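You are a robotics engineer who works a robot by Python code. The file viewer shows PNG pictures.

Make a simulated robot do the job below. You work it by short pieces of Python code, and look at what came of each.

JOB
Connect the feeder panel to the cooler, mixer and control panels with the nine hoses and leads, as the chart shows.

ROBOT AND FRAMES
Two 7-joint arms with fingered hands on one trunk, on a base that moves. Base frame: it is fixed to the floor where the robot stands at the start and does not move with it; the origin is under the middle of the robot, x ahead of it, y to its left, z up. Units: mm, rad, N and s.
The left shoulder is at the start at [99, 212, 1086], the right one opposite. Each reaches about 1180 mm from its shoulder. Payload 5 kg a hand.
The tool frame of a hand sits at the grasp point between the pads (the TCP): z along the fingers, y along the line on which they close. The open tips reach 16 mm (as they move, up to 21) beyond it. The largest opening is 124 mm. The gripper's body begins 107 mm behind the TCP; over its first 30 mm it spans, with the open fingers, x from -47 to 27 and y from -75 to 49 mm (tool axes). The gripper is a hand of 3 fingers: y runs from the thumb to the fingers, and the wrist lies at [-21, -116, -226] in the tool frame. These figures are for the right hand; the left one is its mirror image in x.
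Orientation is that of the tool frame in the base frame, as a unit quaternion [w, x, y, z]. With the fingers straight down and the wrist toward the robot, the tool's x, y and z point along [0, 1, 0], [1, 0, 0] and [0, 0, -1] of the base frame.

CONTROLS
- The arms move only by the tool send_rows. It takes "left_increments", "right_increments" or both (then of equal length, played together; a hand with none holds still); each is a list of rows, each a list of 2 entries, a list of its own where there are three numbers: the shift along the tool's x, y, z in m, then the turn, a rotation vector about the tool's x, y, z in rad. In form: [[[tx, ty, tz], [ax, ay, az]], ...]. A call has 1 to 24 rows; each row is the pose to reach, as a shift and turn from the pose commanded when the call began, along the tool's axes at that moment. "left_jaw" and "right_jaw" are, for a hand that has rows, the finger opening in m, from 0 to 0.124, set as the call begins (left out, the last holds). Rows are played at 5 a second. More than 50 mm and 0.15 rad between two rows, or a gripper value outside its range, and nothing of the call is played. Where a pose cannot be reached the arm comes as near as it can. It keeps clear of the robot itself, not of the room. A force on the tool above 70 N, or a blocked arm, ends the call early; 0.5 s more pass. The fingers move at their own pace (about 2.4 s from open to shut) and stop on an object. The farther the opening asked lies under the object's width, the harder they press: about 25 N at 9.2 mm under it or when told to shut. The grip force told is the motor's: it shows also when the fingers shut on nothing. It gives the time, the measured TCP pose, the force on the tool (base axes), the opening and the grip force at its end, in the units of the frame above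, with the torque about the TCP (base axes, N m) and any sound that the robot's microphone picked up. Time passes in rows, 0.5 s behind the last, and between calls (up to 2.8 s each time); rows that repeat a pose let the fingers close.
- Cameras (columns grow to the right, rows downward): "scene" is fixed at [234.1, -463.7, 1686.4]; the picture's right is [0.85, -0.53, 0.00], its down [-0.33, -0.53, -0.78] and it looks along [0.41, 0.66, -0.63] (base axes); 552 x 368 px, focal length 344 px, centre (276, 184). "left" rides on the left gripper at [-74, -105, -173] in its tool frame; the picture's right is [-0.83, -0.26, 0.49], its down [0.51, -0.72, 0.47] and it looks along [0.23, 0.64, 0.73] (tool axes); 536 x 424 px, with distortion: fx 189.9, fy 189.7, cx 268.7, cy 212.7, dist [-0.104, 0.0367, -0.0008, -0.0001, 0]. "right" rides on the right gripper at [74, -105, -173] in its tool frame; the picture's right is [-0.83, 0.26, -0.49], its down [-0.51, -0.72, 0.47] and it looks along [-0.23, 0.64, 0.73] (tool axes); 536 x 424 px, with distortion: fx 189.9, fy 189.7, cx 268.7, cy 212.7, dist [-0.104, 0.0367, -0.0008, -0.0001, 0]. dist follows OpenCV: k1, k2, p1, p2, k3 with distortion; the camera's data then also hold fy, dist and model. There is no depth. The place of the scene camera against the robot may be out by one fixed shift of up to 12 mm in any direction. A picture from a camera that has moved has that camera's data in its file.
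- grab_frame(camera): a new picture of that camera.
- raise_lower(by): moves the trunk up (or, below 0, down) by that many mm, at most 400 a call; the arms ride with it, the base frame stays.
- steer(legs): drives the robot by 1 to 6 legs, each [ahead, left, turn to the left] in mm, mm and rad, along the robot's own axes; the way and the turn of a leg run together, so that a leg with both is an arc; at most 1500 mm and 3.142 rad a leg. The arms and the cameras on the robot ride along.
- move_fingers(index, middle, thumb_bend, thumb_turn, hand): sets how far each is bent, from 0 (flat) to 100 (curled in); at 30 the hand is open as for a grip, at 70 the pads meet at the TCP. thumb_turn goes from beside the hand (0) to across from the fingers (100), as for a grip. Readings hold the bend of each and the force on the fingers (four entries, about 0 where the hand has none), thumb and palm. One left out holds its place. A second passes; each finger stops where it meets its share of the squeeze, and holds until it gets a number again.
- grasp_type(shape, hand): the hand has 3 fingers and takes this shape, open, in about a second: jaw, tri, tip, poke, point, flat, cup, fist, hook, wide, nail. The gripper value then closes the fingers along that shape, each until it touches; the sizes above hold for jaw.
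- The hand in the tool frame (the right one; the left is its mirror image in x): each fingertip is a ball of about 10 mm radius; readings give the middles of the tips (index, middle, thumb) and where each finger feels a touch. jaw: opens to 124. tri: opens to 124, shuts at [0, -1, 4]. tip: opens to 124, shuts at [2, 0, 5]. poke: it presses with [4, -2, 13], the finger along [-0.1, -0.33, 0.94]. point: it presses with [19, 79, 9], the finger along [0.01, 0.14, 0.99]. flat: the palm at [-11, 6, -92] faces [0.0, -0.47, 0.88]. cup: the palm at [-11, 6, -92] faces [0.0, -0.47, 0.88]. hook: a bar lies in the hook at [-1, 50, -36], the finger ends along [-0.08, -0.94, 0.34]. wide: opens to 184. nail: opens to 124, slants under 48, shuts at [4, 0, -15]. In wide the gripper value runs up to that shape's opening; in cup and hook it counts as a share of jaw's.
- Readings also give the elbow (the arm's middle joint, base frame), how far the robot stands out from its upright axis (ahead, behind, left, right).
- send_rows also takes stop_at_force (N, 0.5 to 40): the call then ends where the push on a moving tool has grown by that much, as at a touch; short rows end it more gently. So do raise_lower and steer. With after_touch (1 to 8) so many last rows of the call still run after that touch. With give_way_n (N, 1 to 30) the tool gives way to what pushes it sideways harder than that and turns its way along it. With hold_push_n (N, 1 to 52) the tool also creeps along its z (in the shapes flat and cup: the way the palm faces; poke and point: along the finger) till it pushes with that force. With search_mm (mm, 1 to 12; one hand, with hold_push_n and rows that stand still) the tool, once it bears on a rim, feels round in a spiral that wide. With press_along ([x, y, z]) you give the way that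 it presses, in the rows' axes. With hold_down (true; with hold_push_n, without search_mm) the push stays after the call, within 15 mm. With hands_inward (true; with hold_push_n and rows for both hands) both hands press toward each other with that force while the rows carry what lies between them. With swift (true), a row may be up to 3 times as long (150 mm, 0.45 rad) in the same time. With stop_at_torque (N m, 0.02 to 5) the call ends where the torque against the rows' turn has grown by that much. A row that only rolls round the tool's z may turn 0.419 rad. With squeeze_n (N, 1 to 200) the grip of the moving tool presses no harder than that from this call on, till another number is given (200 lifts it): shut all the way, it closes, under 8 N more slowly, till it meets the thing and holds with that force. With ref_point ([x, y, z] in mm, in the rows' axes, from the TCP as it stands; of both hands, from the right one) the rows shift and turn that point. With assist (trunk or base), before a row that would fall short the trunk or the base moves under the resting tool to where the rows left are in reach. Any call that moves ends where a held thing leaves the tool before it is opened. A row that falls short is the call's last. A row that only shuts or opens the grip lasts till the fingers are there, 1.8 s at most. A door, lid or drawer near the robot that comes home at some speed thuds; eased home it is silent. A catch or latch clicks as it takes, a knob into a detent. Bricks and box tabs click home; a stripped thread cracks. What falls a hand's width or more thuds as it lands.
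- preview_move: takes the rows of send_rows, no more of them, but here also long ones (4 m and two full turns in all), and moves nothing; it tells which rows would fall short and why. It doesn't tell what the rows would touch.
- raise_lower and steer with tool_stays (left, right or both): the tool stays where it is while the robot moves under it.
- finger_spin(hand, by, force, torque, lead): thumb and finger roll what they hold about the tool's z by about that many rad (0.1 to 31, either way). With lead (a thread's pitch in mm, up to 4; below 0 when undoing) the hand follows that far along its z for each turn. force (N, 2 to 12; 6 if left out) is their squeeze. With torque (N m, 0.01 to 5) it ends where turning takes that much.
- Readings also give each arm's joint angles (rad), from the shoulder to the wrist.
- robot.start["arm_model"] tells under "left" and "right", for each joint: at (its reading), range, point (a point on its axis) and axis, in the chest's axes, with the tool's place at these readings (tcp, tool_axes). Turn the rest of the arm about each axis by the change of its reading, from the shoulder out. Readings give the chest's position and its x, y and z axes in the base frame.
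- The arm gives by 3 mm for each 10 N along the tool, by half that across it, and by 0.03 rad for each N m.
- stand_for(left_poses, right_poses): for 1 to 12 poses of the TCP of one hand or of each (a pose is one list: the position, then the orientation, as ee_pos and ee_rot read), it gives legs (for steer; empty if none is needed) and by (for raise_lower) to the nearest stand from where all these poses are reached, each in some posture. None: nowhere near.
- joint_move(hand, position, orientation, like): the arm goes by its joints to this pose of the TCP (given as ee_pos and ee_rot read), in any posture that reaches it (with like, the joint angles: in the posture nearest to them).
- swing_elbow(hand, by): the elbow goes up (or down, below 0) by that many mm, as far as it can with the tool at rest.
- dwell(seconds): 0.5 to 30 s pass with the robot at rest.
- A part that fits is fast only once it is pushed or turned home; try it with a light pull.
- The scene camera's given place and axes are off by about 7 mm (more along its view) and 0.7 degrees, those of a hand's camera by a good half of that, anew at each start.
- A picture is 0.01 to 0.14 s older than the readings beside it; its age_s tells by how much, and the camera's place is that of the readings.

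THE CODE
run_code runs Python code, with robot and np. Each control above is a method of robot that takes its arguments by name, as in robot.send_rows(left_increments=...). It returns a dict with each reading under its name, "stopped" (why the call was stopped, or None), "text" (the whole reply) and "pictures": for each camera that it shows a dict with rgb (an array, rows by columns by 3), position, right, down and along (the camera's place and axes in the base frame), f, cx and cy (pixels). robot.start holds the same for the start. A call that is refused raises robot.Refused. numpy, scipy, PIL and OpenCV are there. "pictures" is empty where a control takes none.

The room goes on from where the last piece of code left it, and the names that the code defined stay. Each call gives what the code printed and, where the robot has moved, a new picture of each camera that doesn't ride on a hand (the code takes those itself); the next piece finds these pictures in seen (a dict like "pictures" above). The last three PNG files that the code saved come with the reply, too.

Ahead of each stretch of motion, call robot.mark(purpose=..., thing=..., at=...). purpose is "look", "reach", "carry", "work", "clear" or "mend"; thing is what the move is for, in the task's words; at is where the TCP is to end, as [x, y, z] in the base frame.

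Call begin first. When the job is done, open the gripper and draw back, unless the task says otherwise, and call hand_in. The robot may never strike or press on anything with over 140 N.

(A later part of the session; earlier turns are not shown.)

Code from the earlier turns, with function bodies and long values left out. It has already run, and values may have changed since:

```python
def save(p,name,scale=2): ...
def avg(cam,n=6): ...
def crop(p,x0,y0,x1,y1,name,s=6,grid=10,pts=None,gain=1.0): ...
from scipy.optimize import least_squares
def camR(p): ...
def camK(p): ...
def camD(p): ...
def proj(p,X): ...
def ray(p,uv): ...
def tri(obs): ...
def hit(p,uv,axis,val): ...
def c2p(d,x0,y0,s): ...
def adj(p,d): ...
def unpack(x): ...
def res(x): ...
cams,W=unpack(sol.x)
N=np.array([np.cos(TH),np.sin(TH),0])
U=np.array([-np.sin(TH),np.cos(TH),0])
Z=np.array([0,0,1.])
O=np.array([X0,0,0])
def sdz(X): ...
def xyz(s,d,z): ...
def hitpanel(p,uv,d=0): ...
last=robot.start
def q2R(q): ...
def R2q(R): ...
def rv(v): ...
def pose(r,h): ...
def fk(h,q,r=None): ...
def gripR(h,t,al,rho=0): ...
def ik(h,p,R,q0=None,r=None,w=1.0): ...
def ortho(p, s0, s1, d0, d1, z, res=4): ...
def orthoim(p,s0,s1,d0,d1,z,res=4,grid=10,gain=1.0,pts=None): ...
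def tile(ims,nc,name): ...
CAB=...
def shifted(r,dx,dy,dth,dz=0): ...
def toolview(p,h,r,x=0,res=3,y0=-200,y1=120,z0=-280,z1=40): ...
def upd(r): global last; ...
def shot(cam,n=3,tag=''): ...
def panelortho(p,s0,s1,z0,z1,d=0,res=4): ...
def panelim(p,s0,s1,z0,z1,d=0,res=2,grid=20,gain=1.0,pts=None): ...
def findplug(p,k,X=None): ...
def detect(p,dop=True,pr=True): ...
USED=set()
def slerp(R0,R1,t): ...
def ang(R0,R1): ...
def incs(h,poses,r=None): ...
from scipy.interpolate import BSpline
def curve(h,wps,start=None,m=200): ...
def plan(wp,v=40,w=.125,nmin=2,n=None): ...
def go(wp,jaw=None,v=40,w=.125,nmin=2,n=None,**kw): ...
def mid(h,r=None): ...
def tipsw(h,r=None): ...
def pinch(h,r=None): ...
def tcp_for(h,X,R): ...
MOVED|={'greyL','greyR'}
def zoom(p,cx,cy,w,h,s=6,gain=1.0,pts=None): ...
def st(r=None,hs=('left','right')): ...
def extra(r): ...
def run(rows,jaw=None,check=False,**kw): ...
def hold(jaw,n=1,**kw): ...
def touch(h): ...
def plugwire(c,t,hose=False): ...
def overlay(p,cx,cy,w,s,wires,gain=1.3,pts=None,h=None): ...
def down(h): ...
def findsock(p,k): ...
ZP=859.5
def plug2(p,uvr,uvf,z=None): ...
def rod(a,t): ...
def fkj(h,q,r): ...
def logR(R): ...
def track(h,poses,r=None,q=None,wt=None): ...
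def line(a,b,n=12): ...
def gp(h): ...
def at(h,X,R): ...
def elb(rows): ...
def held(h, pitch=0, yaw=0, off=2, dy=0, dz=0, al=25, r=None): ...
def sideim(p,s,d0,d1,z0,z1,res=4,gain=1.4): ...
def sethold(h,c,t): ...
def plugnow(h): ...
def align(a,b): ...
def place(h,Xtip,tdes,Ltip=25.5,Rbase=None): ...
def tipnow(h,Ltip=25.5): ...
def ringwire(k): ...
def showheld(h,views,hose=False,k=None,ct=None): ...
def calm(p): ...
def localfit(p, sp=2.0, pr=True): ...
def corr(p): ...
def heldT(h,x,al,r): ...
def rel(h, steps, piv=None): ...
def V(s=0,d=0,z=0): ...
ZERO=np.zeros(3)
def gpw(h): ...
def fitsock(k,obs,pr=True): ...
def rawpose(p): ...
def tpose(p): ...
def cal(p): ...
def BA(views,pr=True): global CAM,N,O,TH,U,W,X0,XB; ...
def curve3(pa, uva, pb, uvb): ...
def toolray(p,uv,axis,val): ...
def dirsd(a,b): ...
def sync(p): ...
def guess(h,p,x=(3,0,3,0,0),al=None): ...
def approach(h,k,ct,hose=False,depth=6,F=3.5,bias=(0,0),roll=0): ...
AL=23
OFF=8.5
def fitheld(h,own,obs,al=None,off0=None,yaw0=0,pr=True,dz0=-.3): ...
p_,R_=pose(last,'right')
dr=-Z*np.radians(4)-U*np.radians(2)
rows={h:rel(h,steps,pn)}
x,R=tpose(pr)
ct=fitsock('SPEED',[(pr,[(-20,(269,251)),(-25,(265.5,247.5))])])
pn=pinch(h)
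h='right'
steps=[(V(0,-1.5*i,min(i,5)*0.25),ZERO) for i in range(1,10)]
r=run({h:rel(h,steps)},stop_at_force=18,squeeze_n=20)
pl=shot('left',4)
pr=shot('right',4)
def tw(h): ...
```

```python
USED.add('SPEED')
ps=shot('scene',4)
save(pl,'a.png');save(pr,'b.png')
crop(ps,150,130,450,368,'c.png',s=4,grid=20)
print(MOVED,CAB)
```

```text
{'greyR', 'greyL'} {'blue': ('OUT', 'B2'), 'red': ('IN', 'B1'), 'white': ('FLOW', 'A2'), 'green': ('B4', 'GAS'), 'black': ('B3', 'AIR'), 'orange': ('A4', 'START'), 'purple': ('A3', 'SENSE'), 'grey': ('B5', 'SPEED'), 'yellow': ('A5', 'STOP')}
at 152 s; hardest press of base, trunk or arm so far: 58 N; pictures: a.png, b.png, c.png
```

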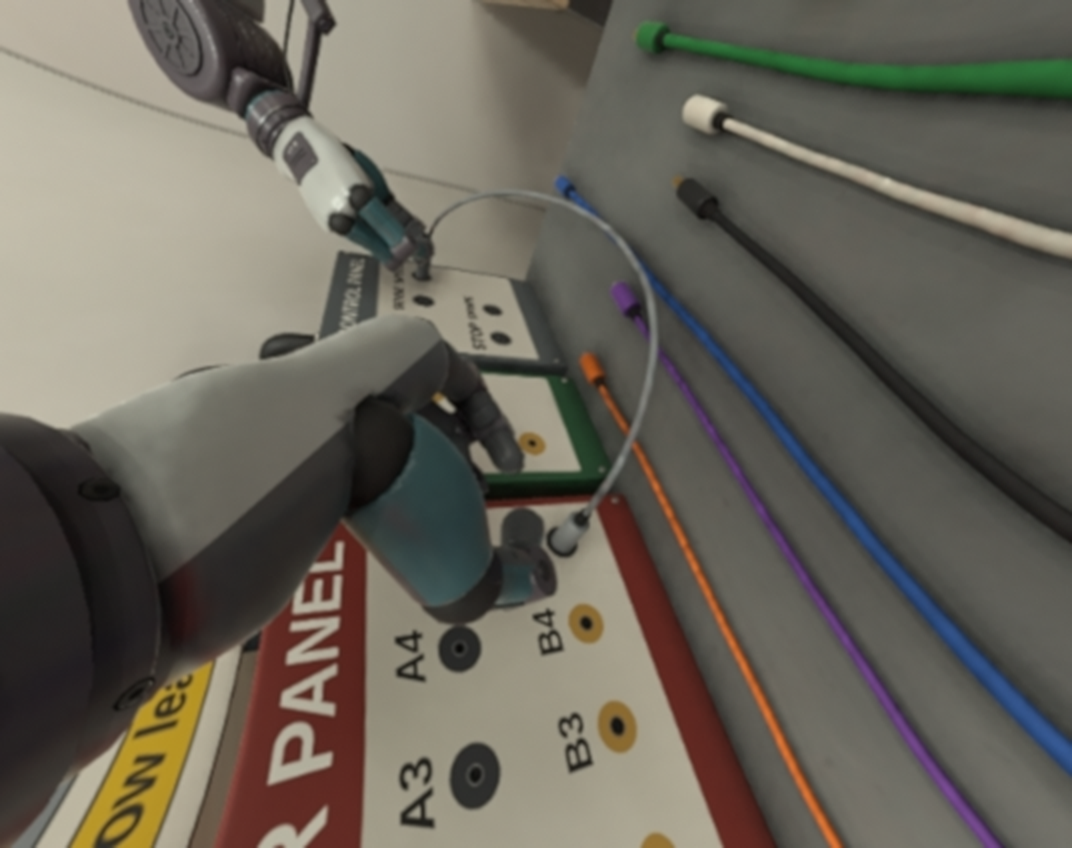

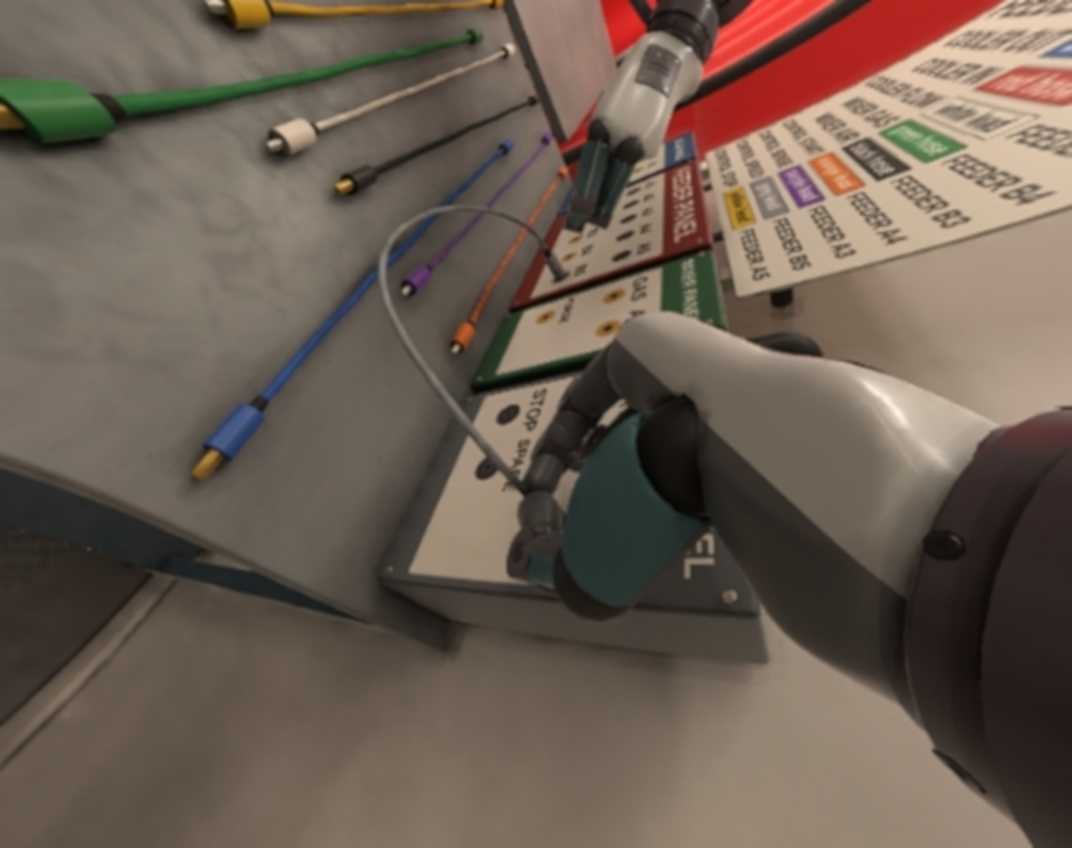

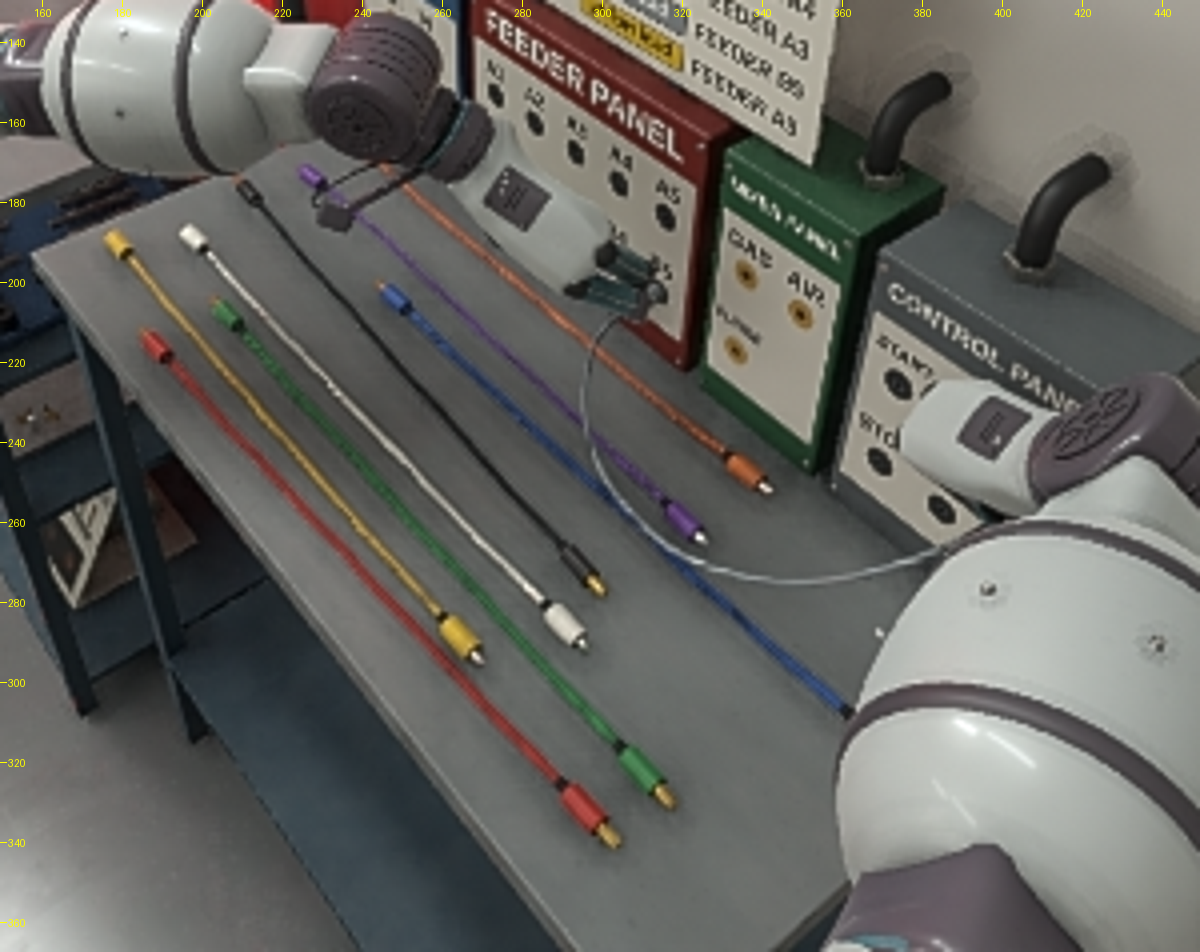

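```python
def loopfit(ka,kb,obs,d0=170,pr_=True):
    a,b=sdz(W[ka]),sdz(W[kb]);nc=5
    init=np.array([[a[0]+(b[0]-a[0])*f,dd*d0,a[2]+(b[2]-a[2])*f-30] for f,dd in zip((.03,.22,.5,.78,.97),(.6,.95,1.08,.95,.6))])
    def mk(x):
        C=np.vstack([a+[0,30,0],a+[0,52,0],x.reshape(nc,3),b+[0,52,0],b+[0,30,0]]);n=len(C);t=np.r_[[0]*3,np.linspace(0,1,n-2),[1]*3]
        return BSpline(t,C,3)(np.linspace(0,1,300)),C
    def f(x):
        Q,C=mk(x);X=O+Q[:,:1]*U-Q[:,1:2]*N+Q[:,2:]*Z;res=[]
        for p,pts in obs:
            uv=proj(cal(p),X);A,B=uv[:-1],uv[1:];D=B-A
            for q in np.array(pts,float):
                t=np.clip(((q-A)*D).sum(1)/(D*D).sum(1),0,1);e=A+t[:,None]*D-q;i=(e*e).sum(1).argmin();res.append((D[i,0]*e[i,1]-D[i,1]*e[i,0])/np.linalg.norm(D[i]))
        return np.r_[res,(np.diff(C[1:-1],3,axis=0)/40).ravel(),(x-init.ravel())/150]
    s=least_squares(f,init.ravel());Q,_=mk(s.x);L_=np.r_[0,np.cumsum(np.linalg.norm(np.diff(Q,axis=0),axis=1))]
    out=np.array([np.interp(np.linspace(0,L_[-1],17),L_,Q[:,j]) for j in range(3)]).T
    if pr_: print('len %.0f cost %.1f'%(L_[-1],s.cost));print(out.round().astype(int).tolist())
    return Q
f2=lambda pts:(np.array(pts)+.5)/2-.5
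LOOP={}
LOOP['grey']=loopfit('B5','SPEED',[(pr,f2([(520,485),(480,445),(440,392),(400,335),(383,285),(385,250),(410,220),(450,207),(490,210),(525,228),(548,255)])),(pl,f2([(430,232),(445,210),(480,195),(520,193),(570,205),(610,232),(645,285),(657,340),(650,395),(630,445),(600,495)])),(ps,(np.array([(615,320),(592,360),(586,410),(600,470),(640,530),(700,568),(780,581),(860,575),(940,550)])+.5)/4-.5+[150,130])])
localfit(ps)
tile([orthoim(cal(ps),560,680,110,230,ZP,res=4,gain=1.5),orthoim(cal(ps),20,140,140,260,ZP,res=4,gain=1.5),orthoim(cal(pl),20,140,140,260,ZP,res=4,gain=1.5),orthoim(cal(pr),20,140,140,260,ZP,res=4,gain=1.8)],2,'a.png')
```

```text
len 516 cost 7.1
[[210, 30, 922], [205, 61, 917], [193, 89, 907], [174, 113, 897], [149, 131, 889], [119, 143, 885], [88, 151, 884], [56, 155, 887], [24, 155, 892], [-6, 152, 902], [-35, 146, 916], [-62, 137, 932], [-86, 125, 949], [-108, 110, 967], [-125, 89, 984], [-135, 62, 997], [-138, 30, 1002]]
scene  A1(-0.2,-0.2) A2(-0.5,-0.3) A3(-0.3,-0.3) A4(0.4,-0.1) A5(-0.2,-0.2) GAS(-0.0,-0.2) AIR(0.2,0.0) PURGE(-0.1,0.5) START(0.1,0.0) STOP(-0.2,0.2) SPARE(-0.0,0.0)
  dv [ 0.24  0.14 -0.68  0.16 -0.18  0.29] cost 1.0 ['A1', 'A2', 'A3', 'A4', 'A5', 'GAS', 'AIR', 'PURGE', 'START', 'STOP', 'SPARE']
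at 152 s; hardest press of base, trunk or arm so far: 58 N; pictures: a.png
```

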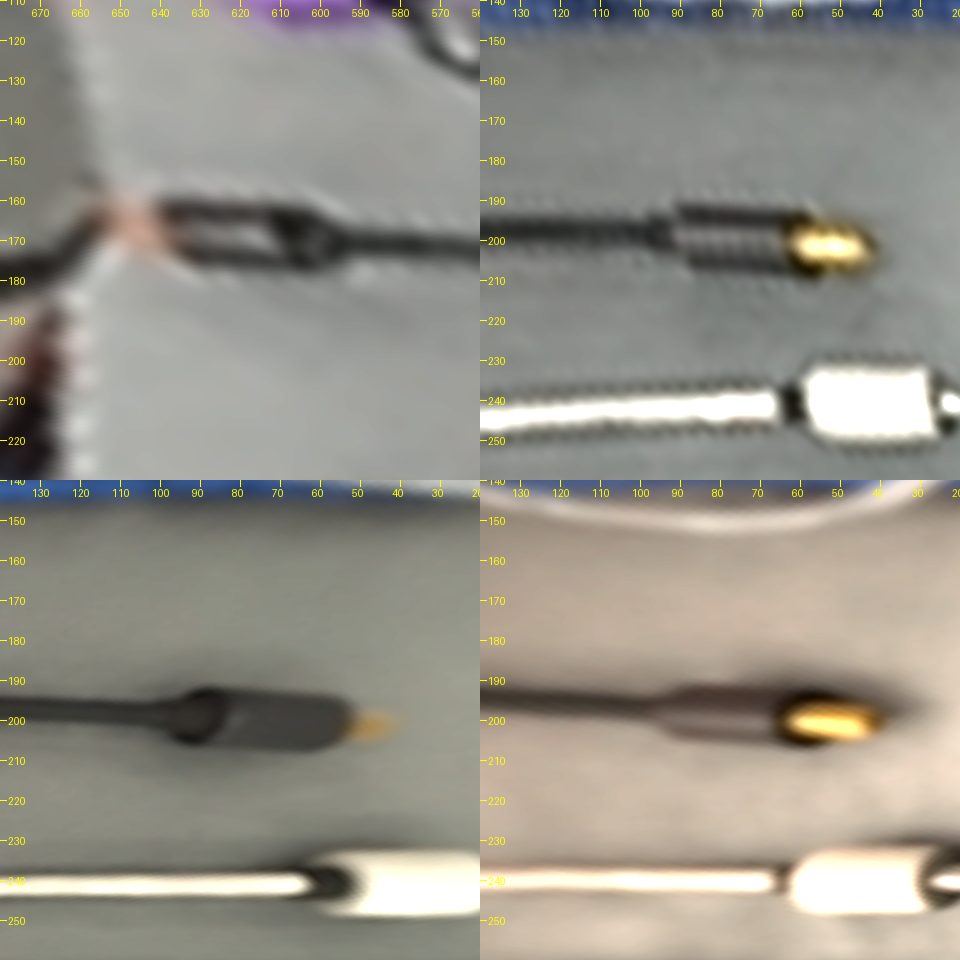

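```python
def hov(h,c,t,up=36,al=None,off=None,rho=0):
    # TCP pose with the open pinch over the plug
    al=AL if al is None else al;off=OFF if off is None else off
    R=gripR(h,t,al,rho);g=np.array([-4.0 if h=='left' else 4.2,-1.2 if h=='right' else -0.8,-15.3]);X=c-off*t;X[2]=861.5+up
    return X-R@g,R
def face(h,s,d,z,al=None,rho=0,yaw=0):
    al=AL if al is None else al
    R=gripR(h,rv(Z*np.radians(yaw))@N,al,rho);g=np.array([-4.0 if h=='left' else 4.2,-3.0,-15.3]);return xyz(s,d,z)-R@g,R
def via(h,s,d,z,R): return xyz(s,d,z)-R@np.array([-4.0 if h=='left' else 4.2,-2.0,-15.3]),R
AL=24;OFF=9
cL,tL=xyz(621,168,ZP),dirsd(1,-.06);cR,tR=xyz(75,199.5,ZP),dirsd(-1,.05)
HL=hov('left',cL,tL);HR=hov('right',cR,tR)
RL0=pose(last,'left')[1];RR0=pose(last,'right')[1]
wp={'left':[via('left',230,110,1010,slerp(RL0,HL[1],.15)),via('left',440,170,1010,slerp(RL0,HL[1],.65)),via('left',600,168,960,HL[1]),HL],
    'right':[via('right',-139,52,1045,RR0),via('right',-110,140,1050,slerp(RR0,HR[1],.35)),via('right',60,205,1000,slerp(RR0,HR[1],.9)),via('right',84,200,940,HR[1]),HR]}
rows=plan(wp,v=42,w=.13);elb(rows)
for h in rows:
    o=track(h,rows[h]);print(h,[sdz(a[1][3]).round().tolist() for a in o[::3]]);print(np.round(o[-1][0],2))
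    print(robot.preview_move(**{h+'_increments':incs(h,rows[h][:24])})['text'][:300])
```

```text
left 16 rows; elbow min z [ 817.  645. 1080.] end [ 817.  645. 1080.] margin 0.55
right 16 rows; elbow min z [-357.  569. 1242.] end [-227.  464. 1271.] margin 0.49
left [[658.0, 485.0, 1094.0], [700.0, 513.0, 1093.0], [748.0, 553.0, 1092.0], [786.0, 594.0, 1096.0], [810.0, 627.0, 1095.0], [817.0, 645.0, 1080.0]]
[ 1.41  1.   -1.02  1.81  0.56 -1.34  0.56]
every row is in reach
left fingertips at the last pose, as now bent (base frame): [[606.0, 591.0, 895.0], [579.0, 589.0, 941.0], [560.0, 591.0, 898.0]]
right [[-357.0, 569.0, 1242.0], [-393.0, 622.0, 1290.0], [-386.0, 620.0, 1321.0], [-341.0, 563.0, 1325.0], [-260.0, 491.0, 1314.0], [-227.0, 464.0, 1271.0]]
[ 2.18  0.58 -2.02  1.87  0.83 -1.44  1.38]
every row is in reach
right fingertips at the last pose, as now bent (base frame): [[616.0, 65.0, 895.0], [607.0, 70.0, 955.0], [599.0, 62.0, 898.0]]
at 152 s; hardest press of base, trunk or arm so far: 58 N; pictures: scene
```

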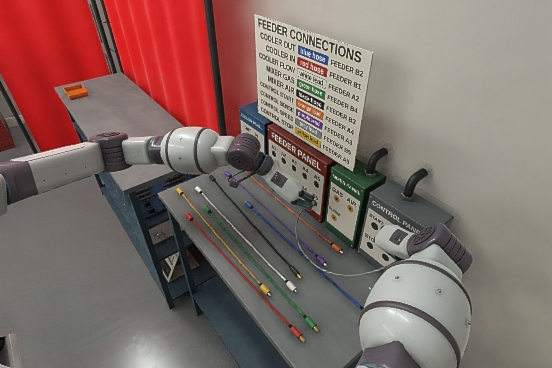

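```python
robot.mark(purpose='reach',thing='black hose',at=list(HR[0].round(1)))
p0,R0=pose(last,'right');rows['right']=[(p0+V(0,2,1),R0)]+rows['right'];rows['left']=rows['left']+[rows['left'][-1]]
r=run(rows,jaw={'left':26,'right':26});st()
def look(n=4,pr_=False):
    global pl,pr
    pl=shot('left',n);pr=shot('right',n);localfit(pl,pr=pr_);localfit(pr,pr=pr_)
    for p in (pl,pr):
        x,R=tpose(p);print(p['cam'],len(p['socks']),'sockets; pinch pic',sdz(x+R@mid(p['cam'])).round(1),'read',sdz(pinch(p['cam'])).round(1))
look()
save(pl,'a.png');save(pr,'b.png')
tile([orthoim(cal(pl),570,670,120,220,ZP,res=5,gain=1.5),orthoim(cal(pr),25,125,150,250,ZP,res=5,gain=1.8)],2,'c.png')
```

```text
t 155.6 stopped: None
left pinch [610.1 166.8 897.6] F(s,d,z) [-0.4 -0.8 -0.7] gap 26.2 grip 0.1 tips [-5.5, 23.7, -15.2] [-2.9, -24.6, -16.8] ff [0.0, 0.0, 0.0, 0.0, 0.0, 0.1] elbow [ 815.  644. 1079.] q [1.403, 0.997, -1.007, 1.815, 0.552, -1.339, 0.559]
right pinch [ 80.8 195.6 897.4] F(s,d,z) [-0.1 -0.8  0.3] gap 26.8 grip 0.0 tips [3.2, 22.2, -14.0] [1.3, -23.5, -16.8] ff [0.1, 0.0, 0.0, 0.1, 0.1, 0.1] elbow [-231.  466. 1258.] q [2.147, 0.586, -1.983, 1.862, 0.81, -1.463, 1.356]
left 4 sockets; pinch pic [610.5 167.1 897.7] read [610.1 166.8 897.6]
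right 3 sockets; pinch pic [ 81.1 194.8 897.5] read [ 80.8 195.6 897.4]
at 156 s; hardest press of base, trunk or arm so far: 58 N; pictures: scene, a.png, b.png, c.png
```

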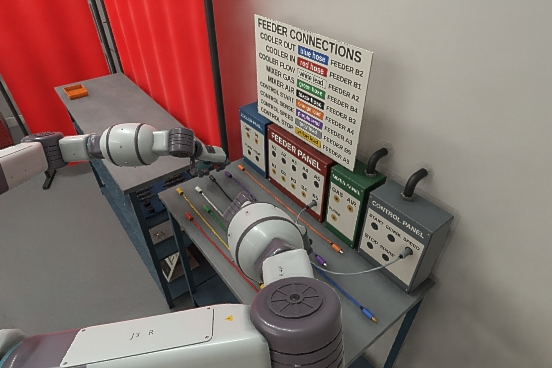

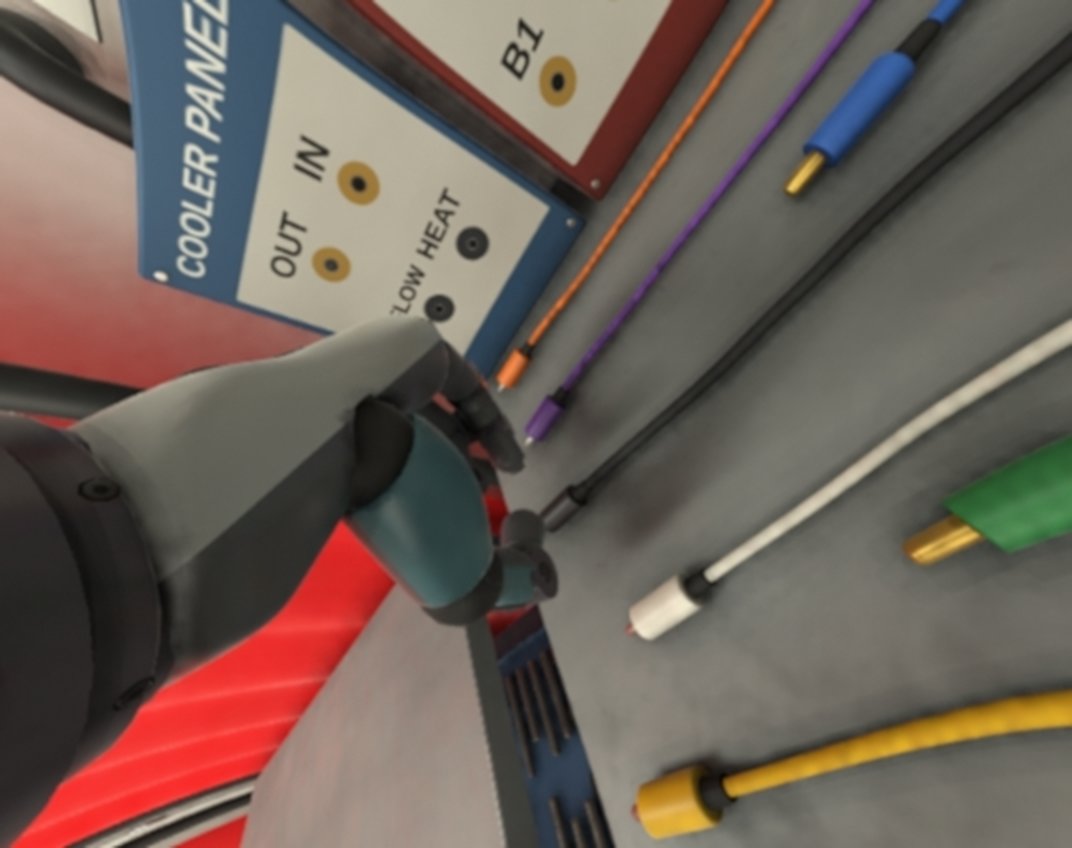

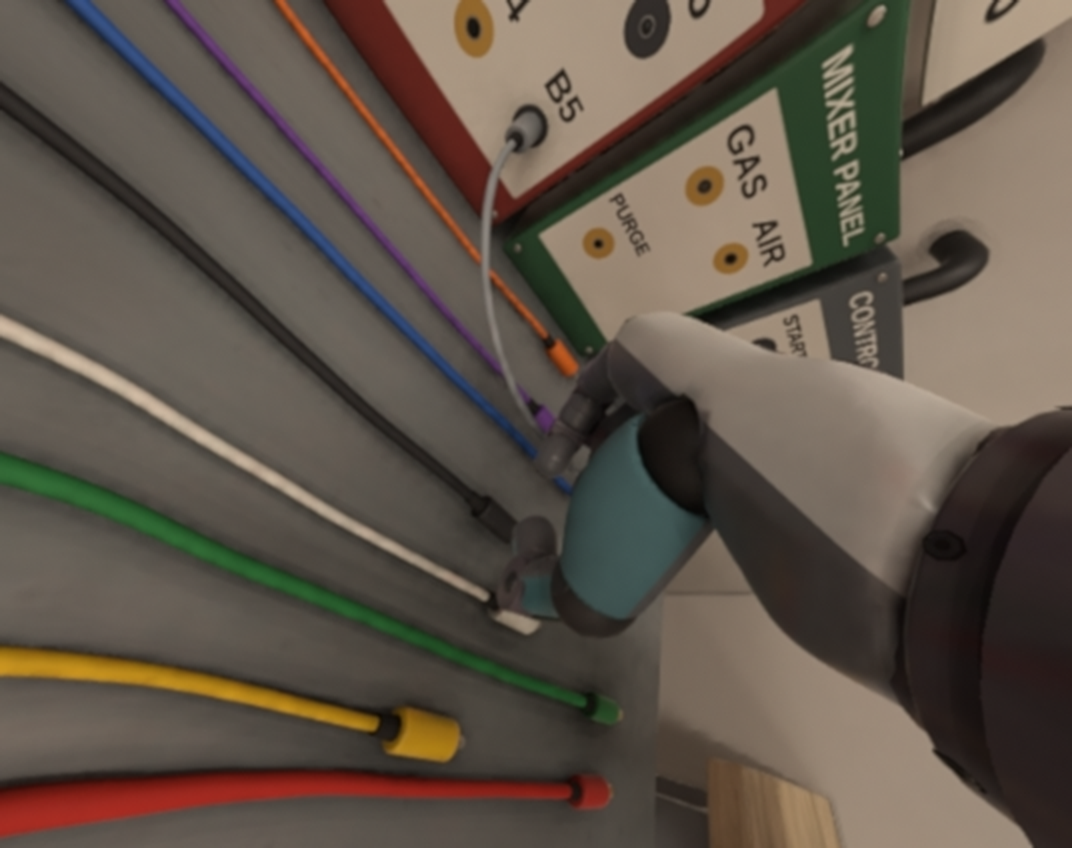

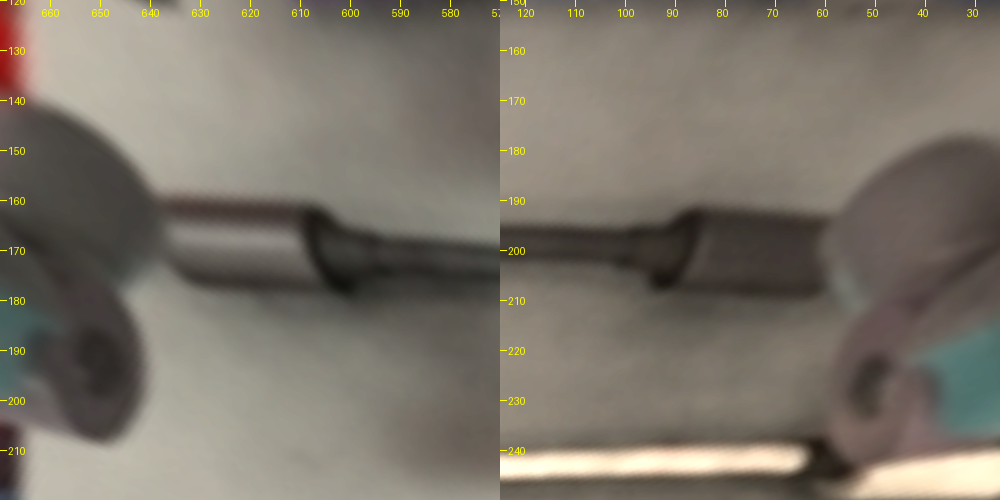

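```python
def gz(h): return np.array([-4.2 if h=='left' else 3.6,-2.0,-15.5])
def descend(tg,F=2.5,al=None,off=None,zt=858.5,rho=None):
    # tg: {hand:(centre,dir)}; uses the last pictures for the hands' true poses
    rows={};n=0
    for h,(c,t) in tg.items():
        x,R=tpose({'left':pl,'right':pr}[h]);Rt=gripR(h,t,(al or {}).get(h,AL),(rho or {}).get(h,0));g0=x+R@gz(h);X=c-(OFF if off is None else off)*t
        dl=X-g0;dl[2]=0;H=g0[2]-zt;dr=logR(Rt@R.T);piv=pose(last,h)[0]+(g0-x)
        n=n or int(np.ceil(H/5));fs=np.arange(1,n+1)/n
        rows[h]=rel(h,[(dl*min(1,f*2)-Z*H*f,dr*min(1,f*2)) for f in fs],piv);print(h,'shift',(sdz(O+dl)).round(1),'turn %.1f'%np.degrees(np.linalg.norm(dr)))
    r=run(rows,stop_at_force=F)
    for h in tg:
        if r['stopped'] and len(tg)>1 and last[h+'_wrist_force'][2]<0.8 and sdz(pinch(h))[2]>862.3:
            run({h:rel(h,[(-Z*k,ZERO) for k in (2,4,5.5)])},stop_at_force=F)
    st(hs=list(tg))
cL,tL=xyz(619.3,168.4,ZP),dirsd(1,-.075);cR,tR=xyz(75.5,200.7,ZP),dirsd(-1,.06)
robot.mark(purpose='reach',thing='black hose',at=list(hov('right',cR,tR,0)[0].round(1)))
descend({'left':(cL,tL),'right':(cR,tR)})
look();tile([zoom(pl,268,245,70,70,8,1.5),zoom(pr,268,245,70,70,8,1.9)],2,'c.png')
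```

```text
left shift [-0.4  0.4  0. ] turn 0.7
right shift [2.  4.1 0. ] turn 0.6
>> stopped in row 8 (left hand): the force on the tool changed by as much as was asked; the commanded pose now lies on the row's line, as far along as the tool got
t 157.9 stopped: stopped in row 8 (left hand): the force on the tool changed by as much as was asked; the commanded pose now lies on the row's line, as far along as the tool got
left pinch [610.7 168.4 861.6] F(s,d,z) [0.5 0.8 2.6] gap 26.0 grip 0.0 tips [-4.6, 23.3, -13.8] [-2.9, -24.6, -16.8] ff [1.4, 0.1, 0.0, 0.1, 0.0, 0.0] elbow [ 814.  648. 1062.] q [1.361, 0.988, -1.012, 1.794, 0.513, -1.292, 0.571]
right pinch [ 83.4 199.8 863.1] F(s,d,z) [ 1.1 -0.2  0.8] gap 26.7 grip 0.1 tips [3.2, 22.2, -14.0] [1.3, -23.5, -16.8] ff [0.3, 0.0, 0.0, 0.0, 0.0, 0.0] elbow [-225.  462. 1237.] q [2.107, 0.574, -2.004, 1.852, 0.77, -1.452, 1.396]
left 4 sockets; pinch pic [611.1 168.1 863. ] read [610.7 168.4 861.6]
right 4 sockets; pinch pic [ 81.9 200.  862.4] read [ 83.4 199.8 863.1]
at 158 s; hardest press of base, trunk or arm so far: 58 N; pictures: scene, c.png
```

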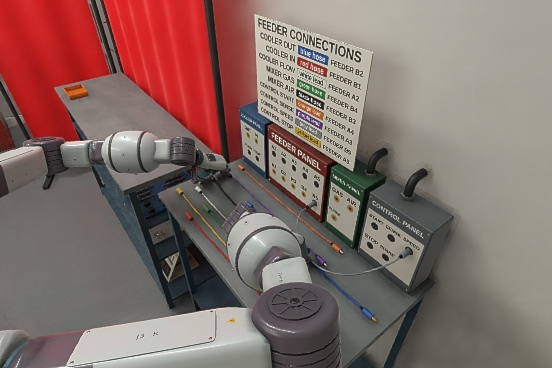

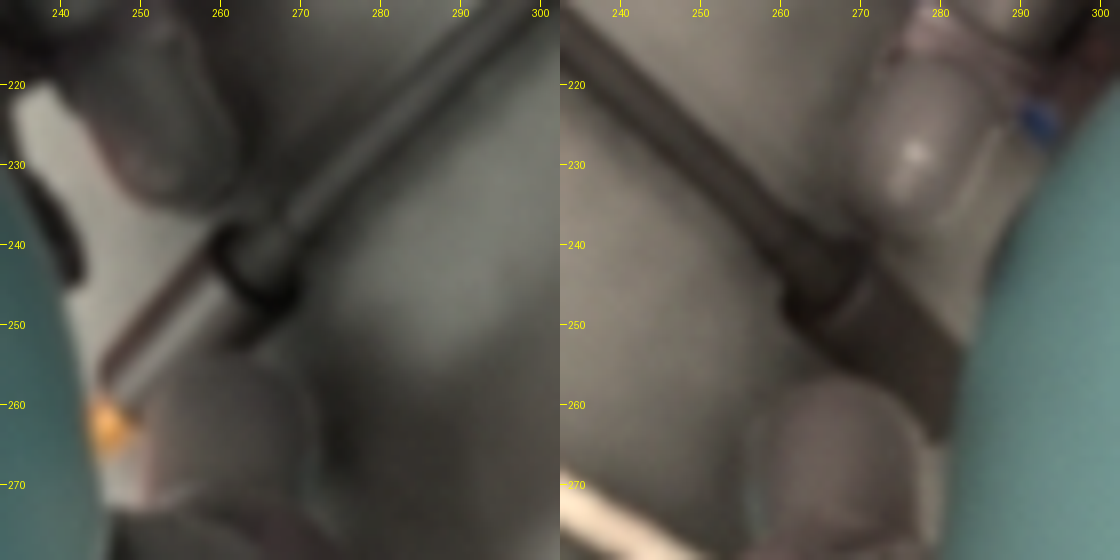

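```python
robot.mark(purpose='reach',thing='black hose',at=list(pose(last,'right')[0].round(1)))
rows={'left':rel('left',[(-Z*0.8,ZERO)]*5),'right':rel('right',[(-Z*2.5,ZERO)]*5)}
r=run(rows,jaw={'left':0,'right':0},squeeze_n=5,hold_push_n=3);st();touch('left');touch('right')
look();tile([zoom(pl,268,245,70,70,8,1.5),zoom(pr,268,245,70,70,8,1.9)],2,'c.png')
```

```text
t 159.5 stopped: None
left pinch [610.7 170.  862.5] F(s,d,z) [1.3 0.9 3.7] gap 9.7 grip 4.7 tips [-5.9, 13.8, -15.1] [-2.3, -16.5, -16.5] ff [7.0, 0.0, 0.1, 0.0, 4.6, 0.0] elbow [ 814.  648. 1062.] q [1.36, 0.988, -1.012, 1.794, 0.513, -1.292, 0.571]
right pinch [ 86.1 201.2 862.6] F(s,d,z) [ 0.3 -0.7  3.8] gap 9.8 grip 5.1 tips [6.0, 12.6, -14.9] [3.4, -17.3, -17.6] ff [7.5, 0.1, 0.1, 0.1, 4.2, 0.0] elbow [-224.  461. 1237.] q [2.105, 0.574, -2.004, 1.85, 0.768, -1.452, 1.396]
['left_touch: [[-8.1, 6.8, -11.0], -, [-4.0, -9.5, -15.0]]']
['right_touch: [[7.3, 5.3, -10.0], -, [3.8, -9.0, -14.9]]']
left 4 sockets; pinch pic [610.5 169.5 863.2] read [610.7 170.  862.5]
right 4 sockets; pinch pic [ 84.7 201.4 861.8] read [ 86.1 201.2 862.6]
at 159 s; hardest press of base, trunk or arm so far: 58 N; pictures: scene, c.png
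```

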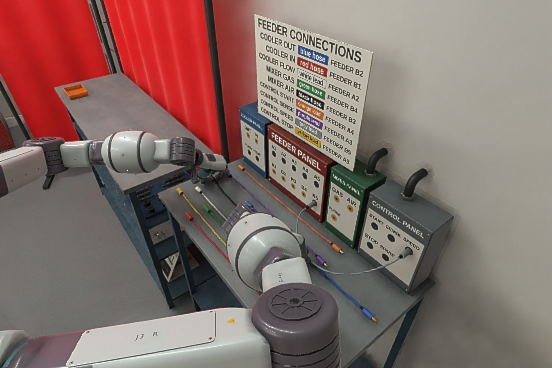

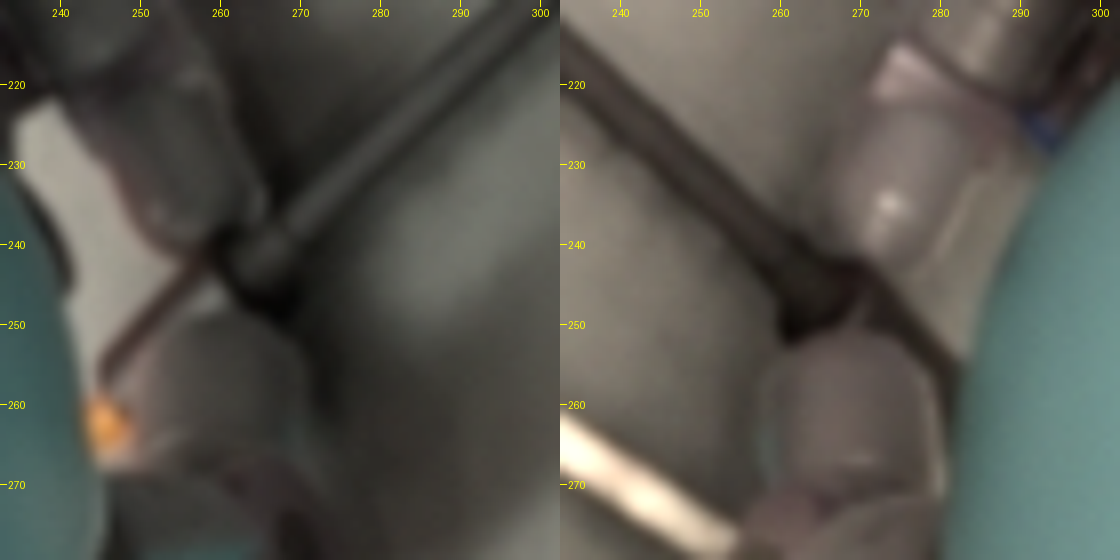

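```python
def lift(h,n=3,dz=8): return rel(h,[(Z*dz*k*(k+1)/(n+1),ZERO) for k in range(1,n+1)])
def planfrom(start,wp,**kw):
    global last
    keep=last;tmp=dict(last)
    for h,(p,R) in start.items(): tmp[h+'_ee_pos']=list(p);tmp[h+'_ee_rot']=R2q(R)
    last=tmp
    try: return plan(wp,**kw)
    finally: last=keep
def pre(h,k,d=53,al=None,dz=4,rho=0): s,_,z=sdz(W[k]);return face(h,s,d,z+dz,al,rho)
FL=pre('left','B3');FR=pre('right','AIR')
RL0=pose(last,'left')[1];RR0=pose(last,'right')[1]
l0={'left':lift('left'),'right':lift('right')}
wp={'left':[via('left',600,168,945,slerp(RL0,FL[1],.08)),via('left',470,150,975,slerp(RL0,FL[1],.6)),via('left',340,105,945,FL[1]),FL],
    'right':[via('right',90,200,950,slerp(RR0,FR[1],.08)),via('right',80,170,1010,slerp(RR0,FR[1],.6)),via('right',66,105,1012,FR[1]),FR]}
rw=planfrom({h:l0[h][-1] for h in l0},wp,v=36,w=.115)
rows={h:l0[h]+rw[h] for h in rw};elb(rows)
print([round(np.linalg.norm(a[0]-b[0])) for a,b in zip(rows['left'],rows['right'])])
for h in rows: print(robot.preview_move(**{h+'_increments':incs(h,rows[h][:24])})['text'][:100])
```

```text
left 20 rows; elbow min z [ 813.  650. 1063.] end [ 661.  493. 1077.] margin 0.65
right 20 rows; elbow min z [-225.  462. 1241.] end [-273.  493. 1261.] margin 0.53
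[547, 547, 547, 543, 533, 516, 498, 480, 462, 443, 424, 405, 384, 364, 342, 319, 296, 276, 267, 264]
every row is in reach
left fingertips at the last pose, as now bent (base frame): [[726.0, 299.0, 92
every row is in reach
right fingertips at the last pose, as now bent (base frame): [[750.0, 73.0, 10
at 159 s; hardest press of base, trunk or arm so far: 58 N; pictures: scene
```

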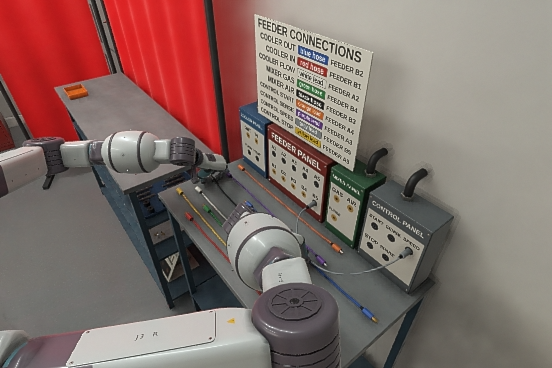

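```python
def lift(h,n=3,dz=8,ds=2.0): return rel(h,[(V((-1 if h=='left' else 1)*ds*(k-1),0,dz*k*(k+1)/(n+1)),ZERO) for k in range(1,n+1)])
l0={'left':lift('left'),'right':lift('right')}
rw=planfrom({h:l0[h][-1] for h in l0},wp,v=36,w=.115)
rows={h:l0[h]+rw[h] for h in rw}
MOVED|={'blackL','blackR'}
robot.mark(purpose='carry',thing='black hose',at=list(FL[0].round(1)))
r=run(rows,jaw={'left':0,'right':0},squeeze_n=15);st();touch('left');touch('right')
look();ps=shot('scene',4);localfit(ps,pr=False);save(pl,'a.png');save(pr,'b.png')
tile([zoom(pl,268,245,70,70,8,1.5),zoom(pr,268,245,70,70,8,1.9)],2,'c.png')
```

```text
t 164.6 stopped: None
left pinch [322.9  55.8 926.5] F(s,d,z) [ 1.4  0.3 -0.5] gap 7.7 grip 6.1 tips [-6.2, 12.5, -15.3] [-3.3, -16.8, -16.3] ff [5.4, 0.0, 0.0, 0.1, 5.6, 0.1] elbow [ 662.  495. 1073.] q [1.616, 0.565, -1.044, 1.309, 1.51, -1.063, -1.178]
right pinch [  65.3   53.8 1004.1] F(s,d,z) [-0.8 -0.2 -0.4] gap 7.2 grip 6.6 tips [6.1, 12.8, -14.7] [2.0, -17.3, -16.1] ff [6.8, 0.0, 0.0, 0.0, 6.3, 0.0] elbow [-274.  492. 1254.] q [2.122, 0.703, -1.749, 1.33, 2.086, -0.803, -1.285]
['left_touch: [[0.1, 4.5, -7.5], -, [1.0, -10.2, -6.4]]']
['right_touch: [[3.5, 5.8, -11.0], -, [2.3, -8.6, -11.0]]']
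left 5 sockets; pinch pic [322.6  54.7 926.5] read [322.9  55.8 926.5]
right 6 sockets; pinch pic [  65.3   51.7 1002.9] read [  65.3   53.8 1004.1]
at 165 s; hardest press of base, trunk or arm so far: 58 N; pictures: scene, a.png, b.png, c.png
```

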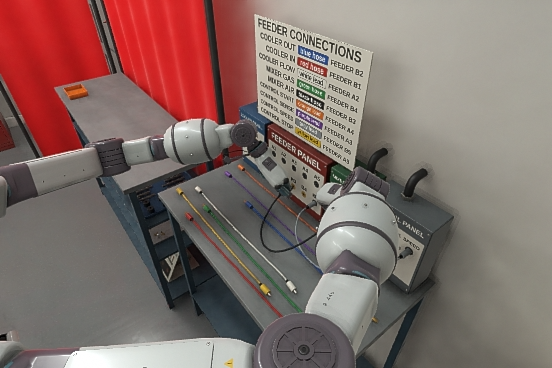

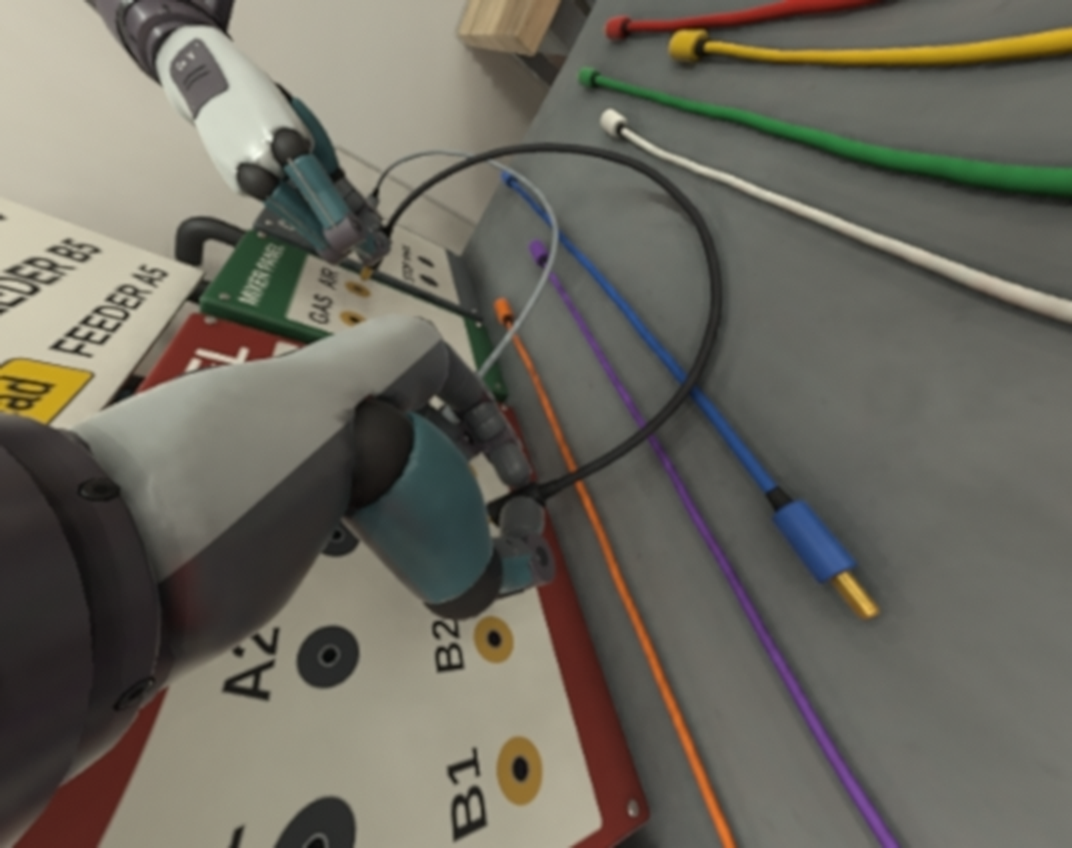

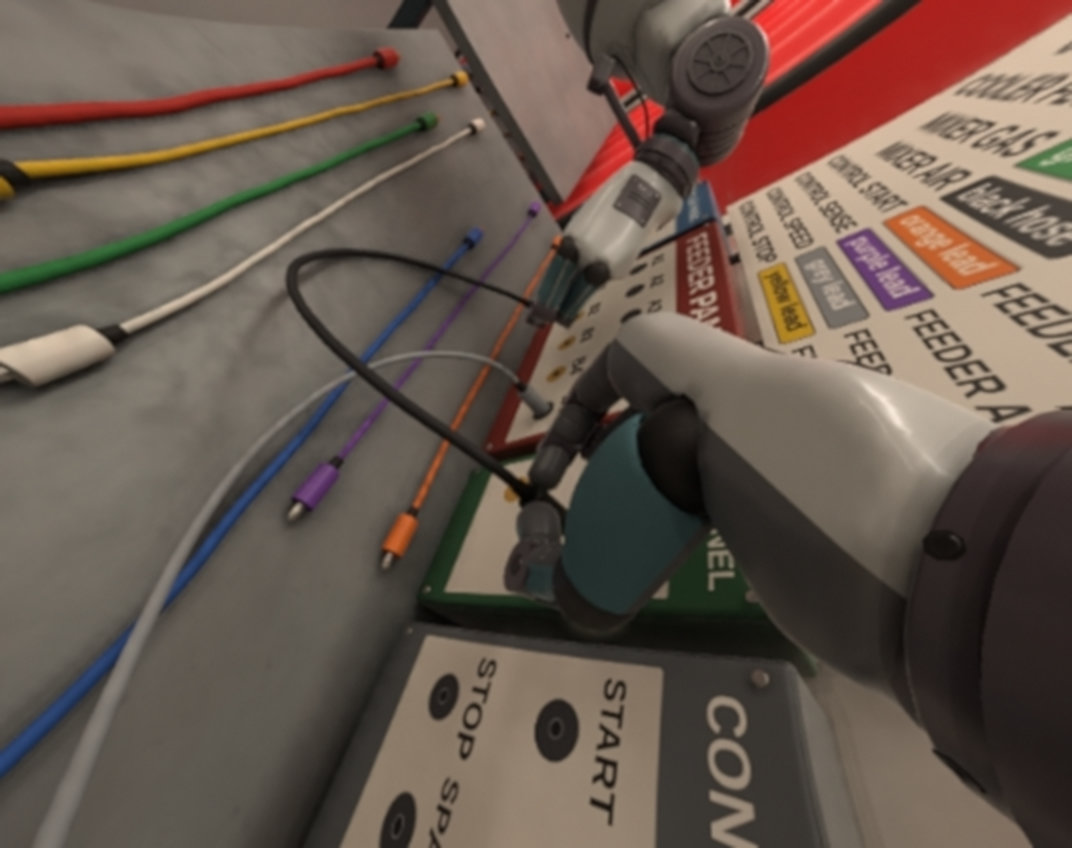

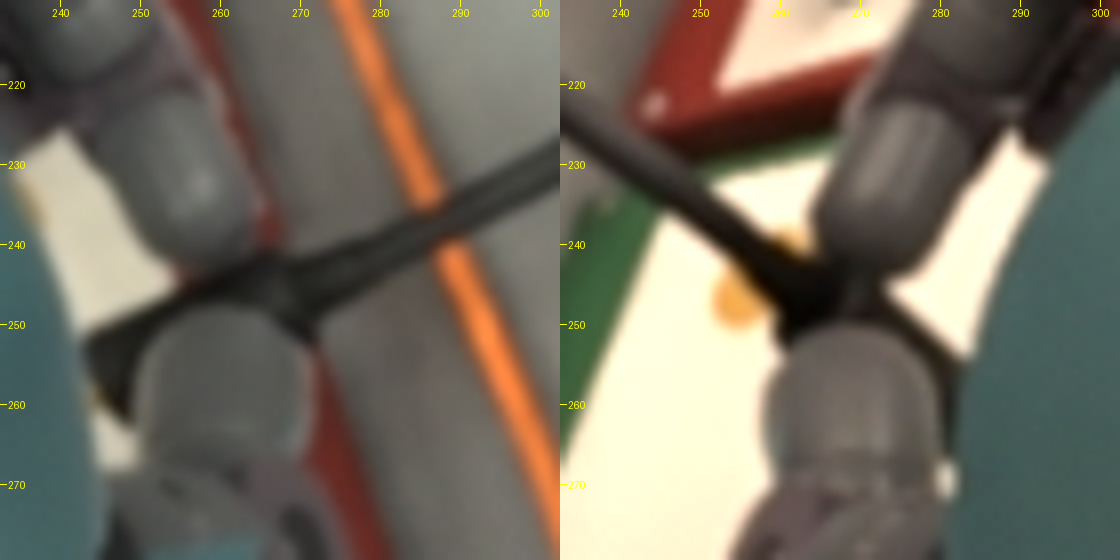

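```python
def cross(h,w=44):
    o={'left':pr,'right':pl}[h];own={'left':pl,'right':pr}[h];X=gpw(h)+8*N;uv=proj(cal(o),X)[0];us=proj(cal(ps),X)[0]
    g=lambda p:1.9 if p['cam']=='right' else 1.55
    return [zoom(own,262 if h=='left' else 267,246,56,56,10,g(own)),zoom(o,*uv,40,40,14,g(o)),zoom(ps,*us,40,40,14,1.5)]
tile(cross('left')+cross('right'),3,'a.png')
```

```text
at 165 s; hardest press of base, trunk or arm so far: 58 N; pictures: a.png
```

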